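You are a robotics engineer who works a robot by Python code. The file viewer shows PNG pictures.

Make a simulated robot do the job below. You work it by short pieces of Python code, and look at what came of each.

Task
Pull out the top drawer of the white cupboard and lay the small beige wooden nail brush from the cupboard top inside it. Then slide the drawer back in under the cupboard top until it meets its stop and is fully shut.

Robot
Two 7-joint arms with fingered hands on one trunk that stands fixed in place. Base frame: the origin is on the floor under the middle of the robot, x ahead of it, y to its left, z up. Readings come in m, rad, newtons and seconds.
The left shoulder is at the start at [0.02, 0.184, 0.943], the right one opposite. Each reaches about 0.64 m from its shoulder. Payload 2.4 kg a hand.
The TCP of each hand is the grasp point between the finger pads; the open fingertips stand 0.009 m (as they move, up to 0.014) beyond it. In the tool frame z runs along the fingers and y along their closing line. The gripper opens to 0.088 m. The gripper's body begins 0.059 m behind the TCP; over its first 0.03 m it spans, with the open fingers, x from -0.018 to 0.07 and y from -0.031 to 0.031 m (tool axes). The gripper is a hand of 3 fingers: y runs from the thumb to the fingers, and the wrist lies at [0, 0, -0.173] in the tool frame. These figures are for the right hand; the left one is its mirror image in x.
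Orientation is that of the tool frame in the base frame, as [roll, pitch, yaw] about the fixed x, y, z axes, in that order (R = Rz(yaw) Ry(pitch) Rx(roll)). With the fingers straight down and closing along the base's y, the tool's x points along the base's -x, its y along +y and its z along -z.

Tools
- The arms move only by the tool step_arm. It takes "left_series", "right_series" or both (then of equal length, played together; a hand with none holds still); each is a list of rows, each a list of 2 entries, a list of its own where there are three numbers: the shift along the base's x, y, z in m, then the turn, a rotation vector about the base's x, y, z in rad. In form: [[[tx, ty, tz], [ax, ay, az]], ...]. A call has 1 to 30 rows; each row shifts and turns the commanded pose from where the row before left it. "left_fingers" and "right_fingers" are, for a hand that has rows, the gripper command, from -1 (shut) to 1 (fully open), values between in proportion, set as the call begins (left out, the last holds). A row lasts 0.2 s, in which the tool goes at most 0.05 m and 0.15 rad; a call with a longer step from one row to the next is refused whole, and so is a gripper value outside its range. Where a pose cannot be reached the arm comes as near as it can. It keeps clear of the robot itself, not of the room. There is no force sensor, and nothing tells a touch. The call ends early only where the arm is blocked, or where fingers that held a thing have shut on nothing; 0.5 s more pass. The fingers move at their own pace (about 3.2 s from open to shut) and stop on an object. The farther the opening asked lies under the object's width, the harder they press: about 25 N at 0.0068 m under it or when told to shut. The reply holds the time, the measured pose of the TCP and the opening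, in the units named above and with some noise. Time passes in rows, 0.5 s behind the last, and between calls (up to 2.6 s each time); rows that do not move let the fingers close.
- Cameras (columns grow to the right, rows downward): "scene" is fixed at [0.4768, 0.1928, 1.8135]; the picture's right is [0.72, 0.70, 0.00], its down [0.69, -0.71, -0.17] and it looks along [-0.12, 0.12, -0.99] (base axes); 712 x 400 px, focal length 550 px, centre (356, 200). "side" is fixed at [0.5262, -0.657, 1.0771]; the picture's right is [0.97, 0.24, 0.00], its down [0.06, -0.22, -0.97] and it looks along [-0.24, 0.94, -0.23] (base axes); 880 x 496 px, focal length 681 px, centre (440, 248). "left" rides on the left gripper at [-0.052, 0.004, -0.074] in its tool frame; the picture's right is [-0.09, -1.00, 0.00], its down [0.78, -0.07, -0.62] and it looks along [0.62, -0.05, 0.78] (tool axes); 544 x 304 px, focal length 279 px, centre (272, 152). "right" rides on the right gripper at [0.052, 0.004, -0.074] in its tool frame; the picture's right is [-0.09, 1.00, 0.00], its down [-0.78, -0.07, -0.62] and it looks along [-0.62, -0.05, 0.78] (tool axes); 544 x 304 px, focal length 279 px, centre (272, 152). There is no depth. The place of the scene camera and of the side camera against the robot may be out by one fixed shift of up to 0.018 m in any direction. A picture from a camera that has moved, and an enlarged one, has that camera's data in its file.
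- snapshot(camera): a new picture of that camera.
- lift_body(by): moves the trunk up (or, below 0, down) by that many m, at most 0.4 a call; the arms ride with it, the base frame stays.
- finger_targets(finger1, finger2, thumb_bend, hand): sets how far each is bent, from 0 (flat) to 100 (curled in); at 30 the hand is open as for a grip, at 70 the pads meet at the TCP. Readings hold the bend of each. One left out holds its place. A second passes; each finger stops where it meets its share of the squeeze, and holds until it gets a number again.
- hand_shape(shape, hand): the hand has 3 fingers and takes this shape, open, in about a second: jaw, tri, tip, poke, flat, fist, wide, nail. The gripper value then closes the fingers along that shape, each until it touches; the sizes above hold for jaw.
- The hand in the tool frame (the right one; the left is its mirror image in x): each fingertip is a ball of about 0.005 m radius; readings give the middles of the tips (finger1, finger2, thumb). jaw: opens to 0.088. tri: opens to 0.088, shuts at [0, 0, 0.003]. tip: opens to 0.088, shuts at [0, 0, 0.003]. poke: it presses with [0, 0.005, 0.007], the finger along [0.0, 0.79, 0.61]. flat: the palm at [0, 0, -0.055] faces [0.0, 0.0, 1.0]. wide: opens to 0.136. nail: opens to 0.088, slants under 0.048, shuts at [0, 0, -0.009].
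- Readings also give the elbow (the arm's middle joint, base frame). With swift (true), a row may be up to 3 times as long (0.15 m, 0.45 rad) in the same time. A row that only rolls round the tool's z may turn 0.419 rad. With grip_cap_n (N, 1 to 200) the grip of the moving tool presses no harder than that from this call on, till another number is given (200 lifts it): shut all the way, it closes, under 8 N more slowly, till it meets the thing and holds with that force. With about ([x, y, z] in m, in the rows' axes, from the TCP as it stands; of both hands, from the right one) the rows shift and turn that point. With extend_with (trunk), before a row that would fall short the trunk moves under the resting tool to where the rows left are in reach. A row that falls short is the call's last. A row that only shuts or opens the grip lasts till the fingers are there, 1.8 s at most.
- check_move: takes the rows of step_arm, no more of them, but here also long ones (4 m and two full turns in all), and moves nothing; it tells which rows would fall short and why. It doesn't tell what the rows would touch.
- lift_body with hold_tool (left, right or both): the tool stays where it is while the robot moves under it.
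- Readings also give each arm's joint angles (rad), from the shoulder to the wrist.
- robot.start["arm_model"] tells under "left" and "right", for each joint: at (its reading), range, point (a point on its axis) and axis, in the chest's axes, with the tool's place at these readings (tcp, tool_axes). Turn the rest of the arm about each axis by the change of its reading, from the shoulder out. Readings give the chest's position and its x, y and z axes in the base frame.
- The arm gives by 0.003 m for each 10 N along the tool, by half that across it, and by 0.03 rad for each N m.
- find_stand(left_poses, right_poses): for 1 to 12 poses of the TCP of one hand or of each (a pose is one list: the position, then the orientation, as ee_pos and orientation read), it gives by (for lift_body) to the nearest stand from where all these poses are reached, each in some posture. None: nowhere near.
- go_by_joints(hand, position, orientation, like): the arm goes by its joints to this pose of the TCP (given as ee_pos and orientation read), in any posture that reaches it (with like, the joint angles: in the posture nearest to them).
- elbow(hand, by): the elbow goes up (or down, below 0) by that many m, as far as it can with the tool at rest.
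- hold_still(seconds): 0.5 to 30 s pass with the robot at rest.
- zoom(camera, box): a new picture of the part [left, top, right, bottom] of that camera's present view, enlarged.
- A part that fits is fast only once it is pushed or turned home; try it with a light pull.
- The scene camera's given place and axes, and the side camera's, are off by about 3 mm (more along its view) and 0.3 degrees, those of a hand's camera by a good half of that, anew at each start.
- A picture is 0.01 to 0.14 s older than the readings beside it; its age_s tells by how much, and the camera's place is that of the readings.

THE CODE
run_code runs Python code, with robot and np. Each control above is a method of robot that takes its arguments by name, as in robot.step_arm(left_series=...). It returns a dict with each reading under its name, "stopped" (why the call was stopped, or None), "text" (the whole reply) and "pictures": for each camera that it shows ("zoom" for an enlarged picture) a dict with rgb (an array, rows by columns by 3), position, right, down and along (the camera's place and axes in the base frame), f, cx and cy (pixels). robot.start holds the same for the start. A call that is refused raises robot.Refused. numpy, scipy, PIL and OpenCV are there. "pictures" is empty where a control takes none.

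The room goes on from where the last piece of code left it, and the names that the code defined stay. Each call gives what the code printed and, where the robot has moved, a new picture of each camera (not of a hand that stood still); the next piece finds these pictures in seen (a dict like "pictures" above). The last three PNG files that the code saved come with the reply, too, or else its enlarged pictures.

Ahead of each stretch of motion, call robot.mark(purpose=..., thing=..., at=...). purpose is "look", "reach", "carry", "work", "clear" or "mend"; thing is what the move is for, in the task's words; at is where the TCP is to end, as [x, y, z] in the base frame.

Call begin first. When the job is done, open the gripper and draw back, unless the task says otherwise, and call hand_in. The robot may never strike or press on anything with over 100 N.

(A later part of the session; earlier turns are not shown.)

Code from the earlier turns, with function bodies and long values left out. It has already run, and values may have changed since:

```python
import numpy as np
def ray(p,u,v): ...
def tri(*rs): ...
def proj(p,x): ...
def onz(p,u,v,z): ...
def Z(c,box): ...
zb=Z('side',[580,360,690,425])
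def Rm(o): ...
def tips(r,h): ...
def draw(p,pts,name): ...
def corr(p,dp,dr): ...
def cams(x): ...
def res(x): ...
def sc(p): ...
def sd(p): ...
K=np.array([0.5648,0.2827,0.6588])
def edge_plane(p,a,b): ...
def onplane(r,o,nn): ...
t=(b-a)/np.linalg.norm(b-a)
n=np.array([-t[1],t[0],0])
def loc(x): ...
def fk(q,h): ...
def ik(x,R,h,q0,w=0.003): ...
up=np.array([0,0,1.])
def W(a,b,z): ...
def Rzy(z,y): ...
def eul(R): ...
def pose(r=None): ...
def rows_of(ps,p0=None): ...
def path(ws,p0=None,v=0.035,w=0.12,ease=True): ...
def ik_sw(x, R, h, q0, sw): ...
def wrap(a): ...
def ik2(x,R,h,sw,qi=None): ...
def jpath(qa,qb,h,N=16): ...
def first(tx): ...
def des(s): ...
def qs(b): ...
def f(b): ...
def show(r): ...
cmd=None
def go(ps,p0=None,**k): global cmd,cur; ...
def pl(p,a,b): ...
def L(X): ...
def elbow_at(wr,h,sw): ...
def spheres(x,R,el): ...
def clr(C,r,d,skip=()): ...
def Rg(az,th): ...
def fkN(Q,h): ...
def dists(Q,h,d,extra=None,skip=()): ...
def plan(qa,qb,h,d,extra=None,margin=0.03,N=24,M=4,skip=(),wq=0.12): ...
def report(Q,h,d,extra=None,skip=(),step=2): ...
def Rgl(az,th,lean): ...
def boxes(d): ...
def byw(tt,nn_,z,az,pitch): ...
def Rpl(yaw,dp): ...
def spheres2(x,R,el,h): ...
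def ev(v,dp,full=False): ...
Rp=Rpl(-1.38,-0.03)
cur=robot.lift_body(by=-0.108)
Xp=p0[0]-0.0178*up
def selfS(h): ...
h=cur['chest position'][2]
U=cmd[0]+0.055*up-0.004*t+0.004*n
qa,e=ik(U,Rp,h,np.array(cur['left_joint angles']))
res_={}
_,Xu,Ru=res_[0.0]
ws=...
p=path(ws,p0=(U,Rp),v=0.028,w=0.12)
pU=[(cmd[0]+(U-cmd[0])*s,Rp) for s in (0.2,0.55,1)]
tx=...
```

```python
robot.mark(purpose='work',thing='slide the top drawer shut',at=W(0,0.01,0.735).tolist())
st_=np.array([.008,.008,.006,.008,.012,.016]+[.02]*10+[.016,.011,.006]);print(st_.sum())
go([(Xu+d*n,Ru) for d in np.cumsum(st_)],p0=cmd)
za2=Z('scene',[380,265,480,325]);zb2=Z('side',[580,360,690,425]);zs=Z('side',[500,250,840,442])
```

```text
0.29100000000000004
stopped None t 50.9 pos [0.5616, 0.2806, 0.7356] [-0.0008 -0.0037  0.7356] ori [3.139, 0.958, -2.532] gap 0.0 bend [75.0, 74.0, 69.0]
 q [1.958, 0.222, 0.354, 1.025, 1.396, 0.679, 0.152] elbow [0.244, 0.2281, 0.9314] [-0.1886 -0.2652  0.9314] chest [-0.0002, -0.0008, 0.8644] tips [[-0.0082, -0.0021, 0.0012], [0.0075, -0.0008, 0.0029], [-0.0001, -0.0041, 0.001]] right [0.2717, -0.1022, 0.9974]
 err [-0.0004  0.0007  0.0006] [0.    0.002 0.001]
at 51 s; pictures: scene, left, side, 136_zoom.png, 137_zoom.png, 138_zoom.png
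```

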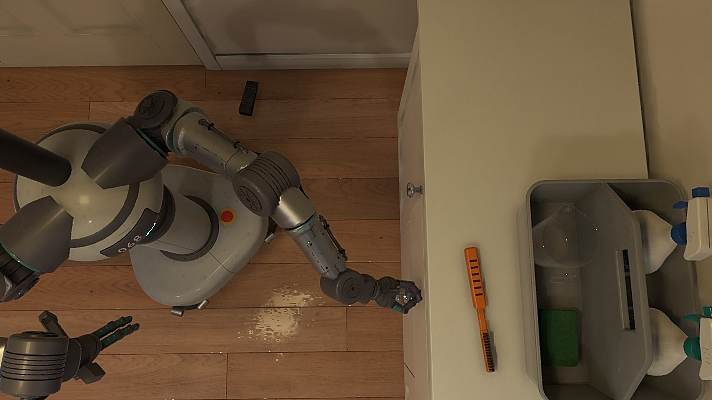

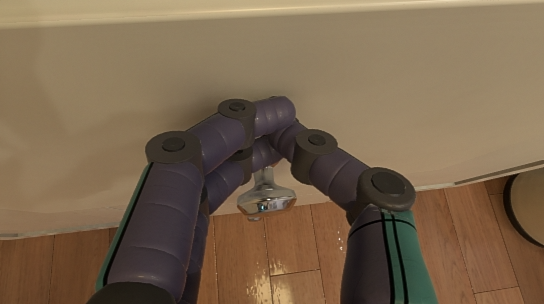

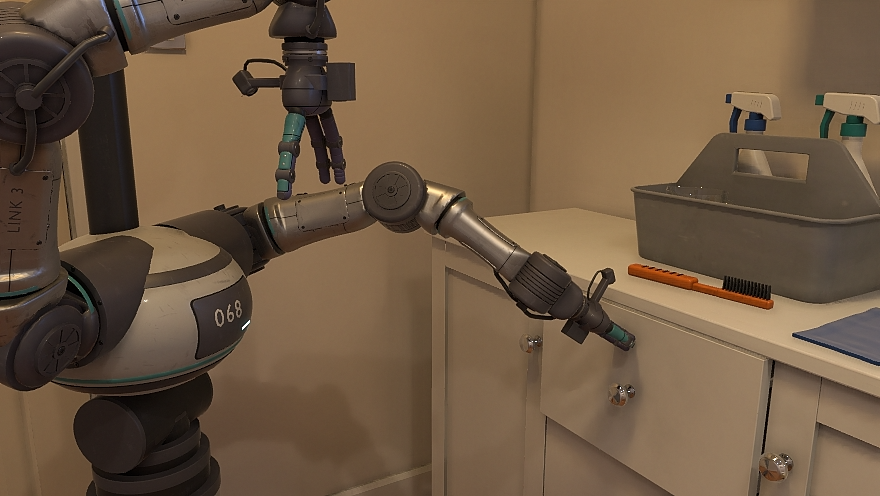

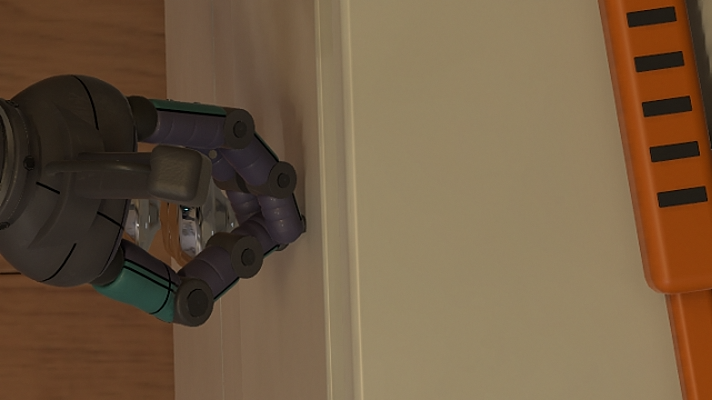

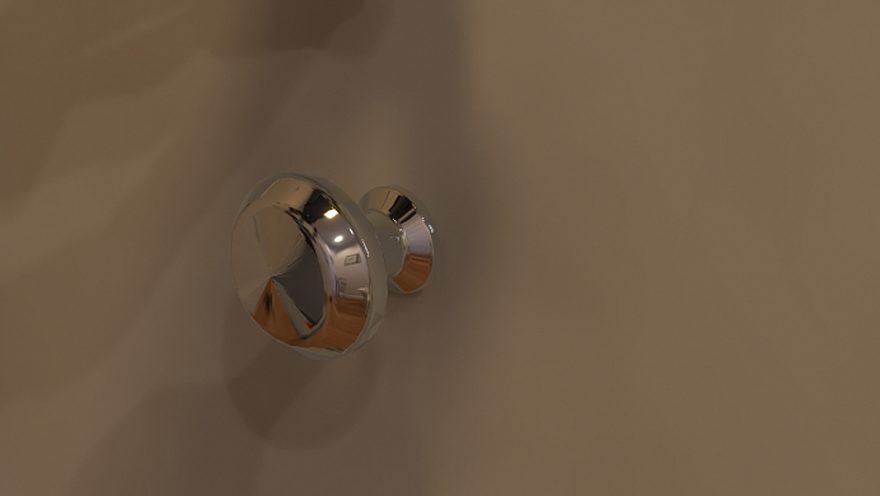

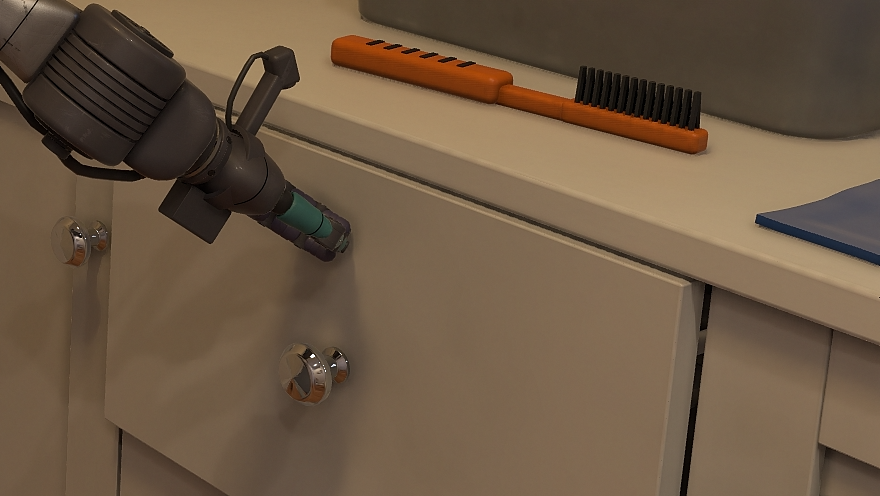

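```python
k0=onplane(ray(sd(zb),337,258),K,t);k1=onplane(ray(sd(zb2),272,277),K,t);rem=(k0-k1)@n;print(loc(k0),loc(k1),rem)
if 0.008<rem<0.022:
    x0=cmd[0];tot=rem+0.0025
    robot.mark(purpose='work',thing='slide the top drawer shut',at=(x0+tot*n).tolist())
    go([(x0+tot*s*n,Ru) for s in (0.22,0.48,0.7,0.87,1)],p0=cmd)
    za2=Z('scene',[380,265,480,325]);zb2=Z('side',[580,360,690,425]);zs=Z('side',[500,250,840,442])
```

```text
[-0.     -0.0094  0.6589] [ 0.     -0.0258  0.6591] 0.016386959991726832
stopped None t 52.4 pos [0.5728, 0.2922, 0.7335] [-0.001   0.0124  0.7335] ori [3.139, 0.958, -2.532] gap 0.0005 bend [75.0, 74.0, 68.0]
 q [1.88, 0.234, 0.394, 0.862, 1.473, 0.661, -0.002] elbow [0.2499, 0.2328, 0.9151] [-0.1877 -0.2577  0.9151] chest [-0.0005, -0.0006, 0.8651] tips [[-0.0078, -0.0019, 0.0], [0.0075, -0.0009, 0.0027], [-0.0001, -0.0047, 0.0009]] right [0.2721, -0.1026, 0.9975]
 err [-0.0025 -0.001  -0.0015] [0.    0.002 0.001]
at 52 s; pictures: scene, left, side, 141_zoom.png, 142_zoom.png, 143_zoom.png
```

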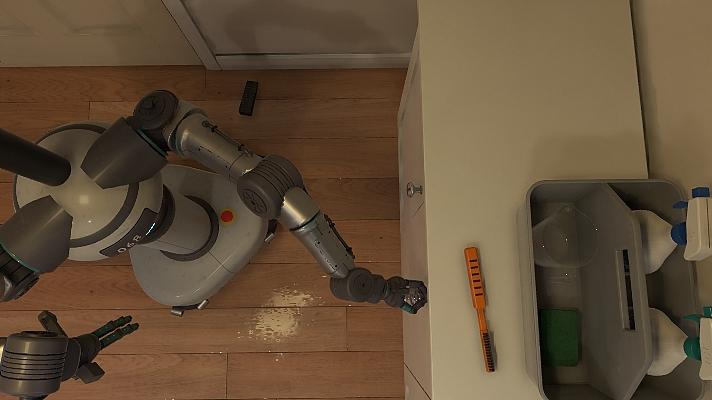

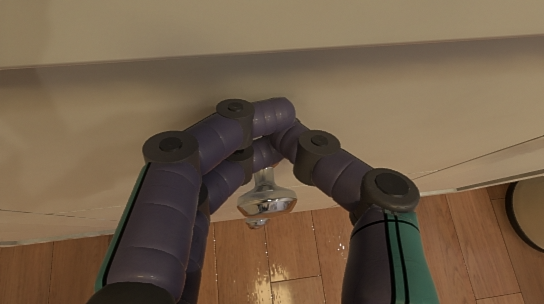

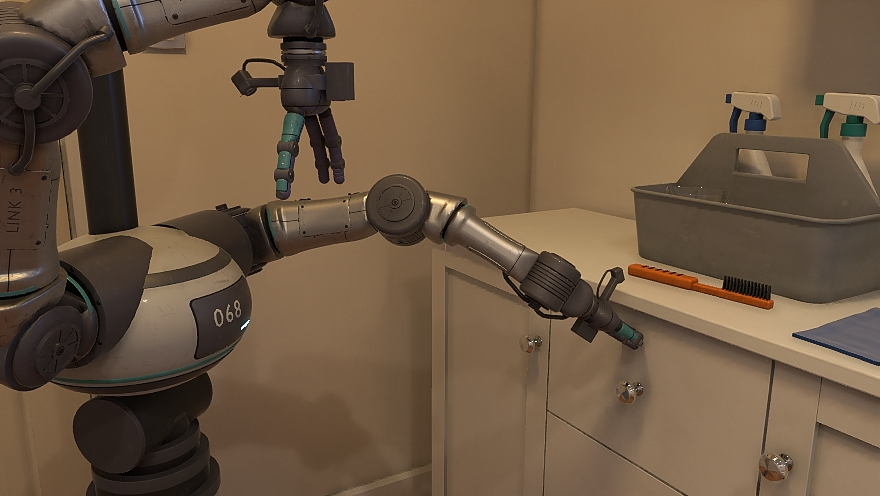

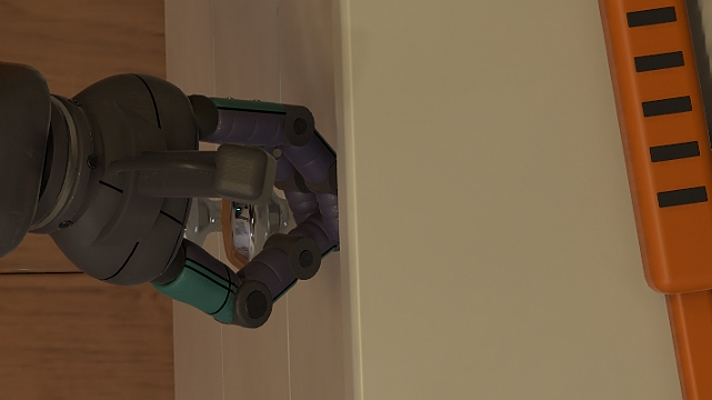

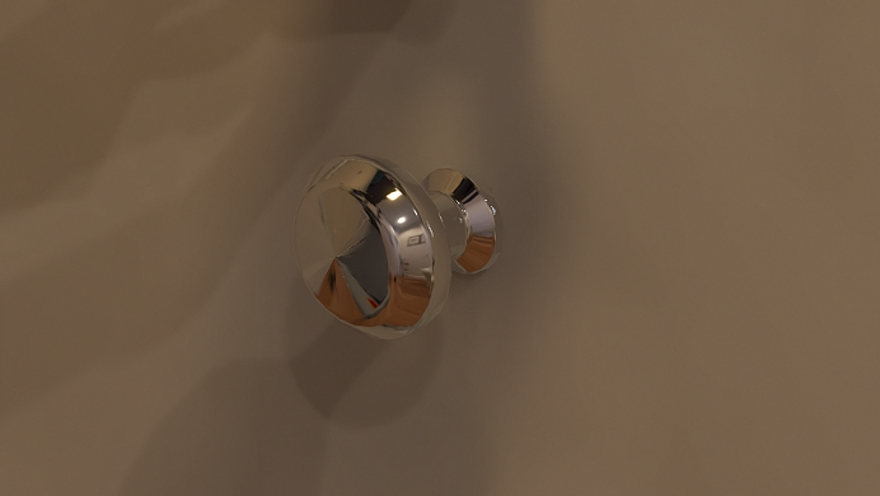

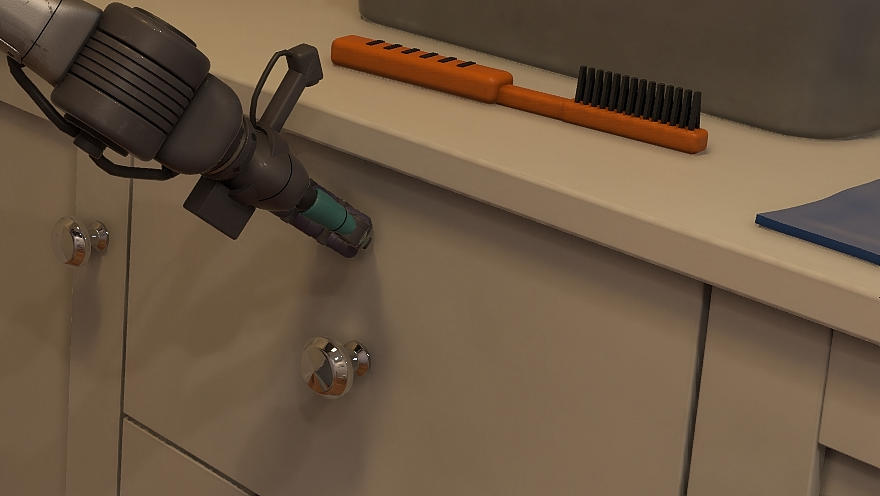

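```python
E=cmd[0]-0.13*n+0.03*up
robot.mark(purpose='clear',thing='top drawer',at=E.tolist())
go(path([(E,Ru)],p0=cmd,v=0.022),p0=cmd,left_fingers=1)
za2=Z('scene',[380,265,480,325]);zb2=Z('side',[580,360,690,425])
```

```text
stopped None t 54.6 pos [0.4826, 0.2009, 0.7659] [-4.000e-04 -1.160e-01  7.659e-01] ori [3.141, 0.958, -2.53] gap 0.0873 bend [30.0, 30.0, 31.0]
 q [2.293, 0.117, 0.389, 1.641, 1.285, 0.899, 0.579] elbow [0.216, 0.2019, 1.0092] [-0.1899 -0.3035  1.0092] chest [0.0012, -0.0006, 0.8648] tips [[-0.0077, 0.0491, 0.0035], [0.0074, 0.0494, 0.0037], [-0.0002, -0.0504, 0.0028]] right [0.2732, -0.1006, 0.997]
 err [-0.0009 -0.0003  0.0009] [-0.001  0.002  0.001]
at 55 s; pictures: scene, left, side, 146_zoom.png, 147_zoom.png
```

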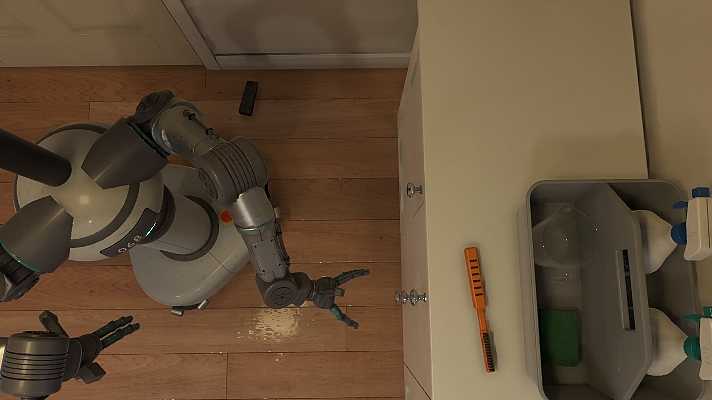

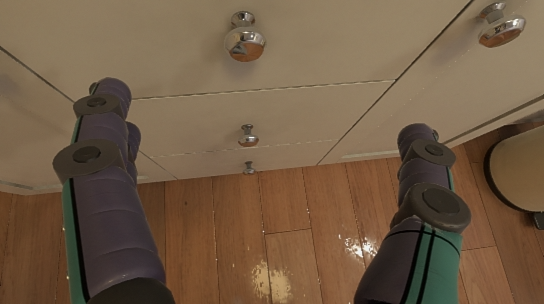

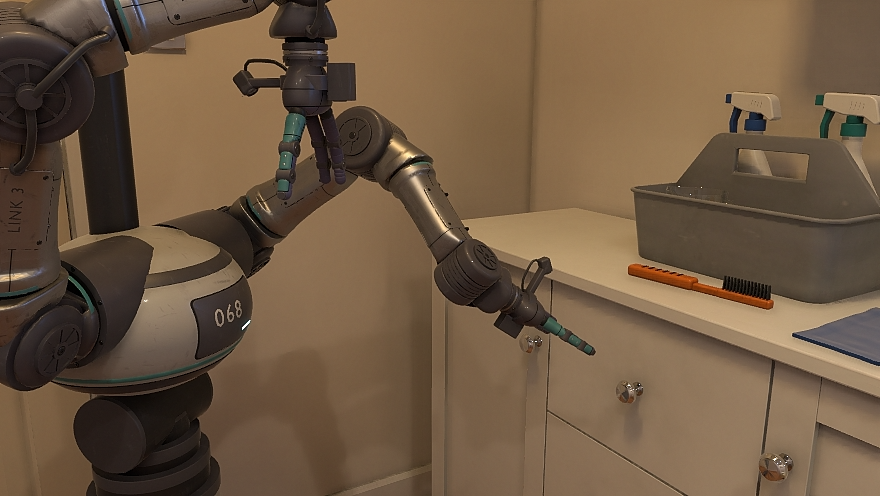

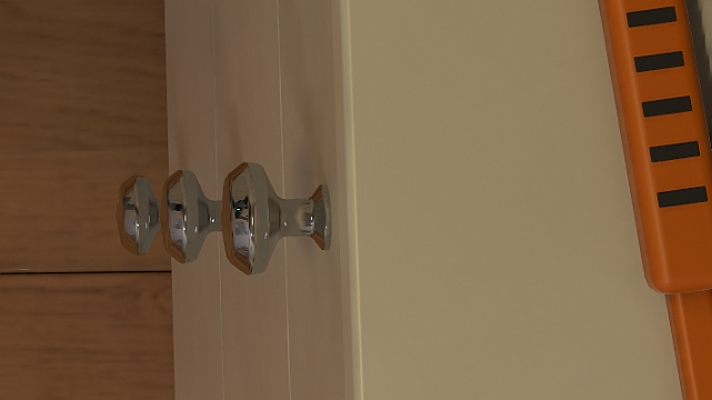

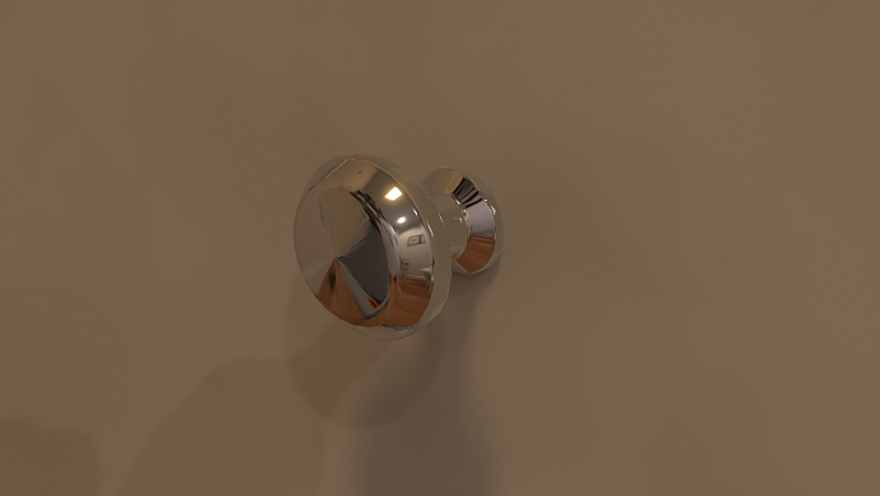

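Request:
hand_in()

```text
Handed in.
```

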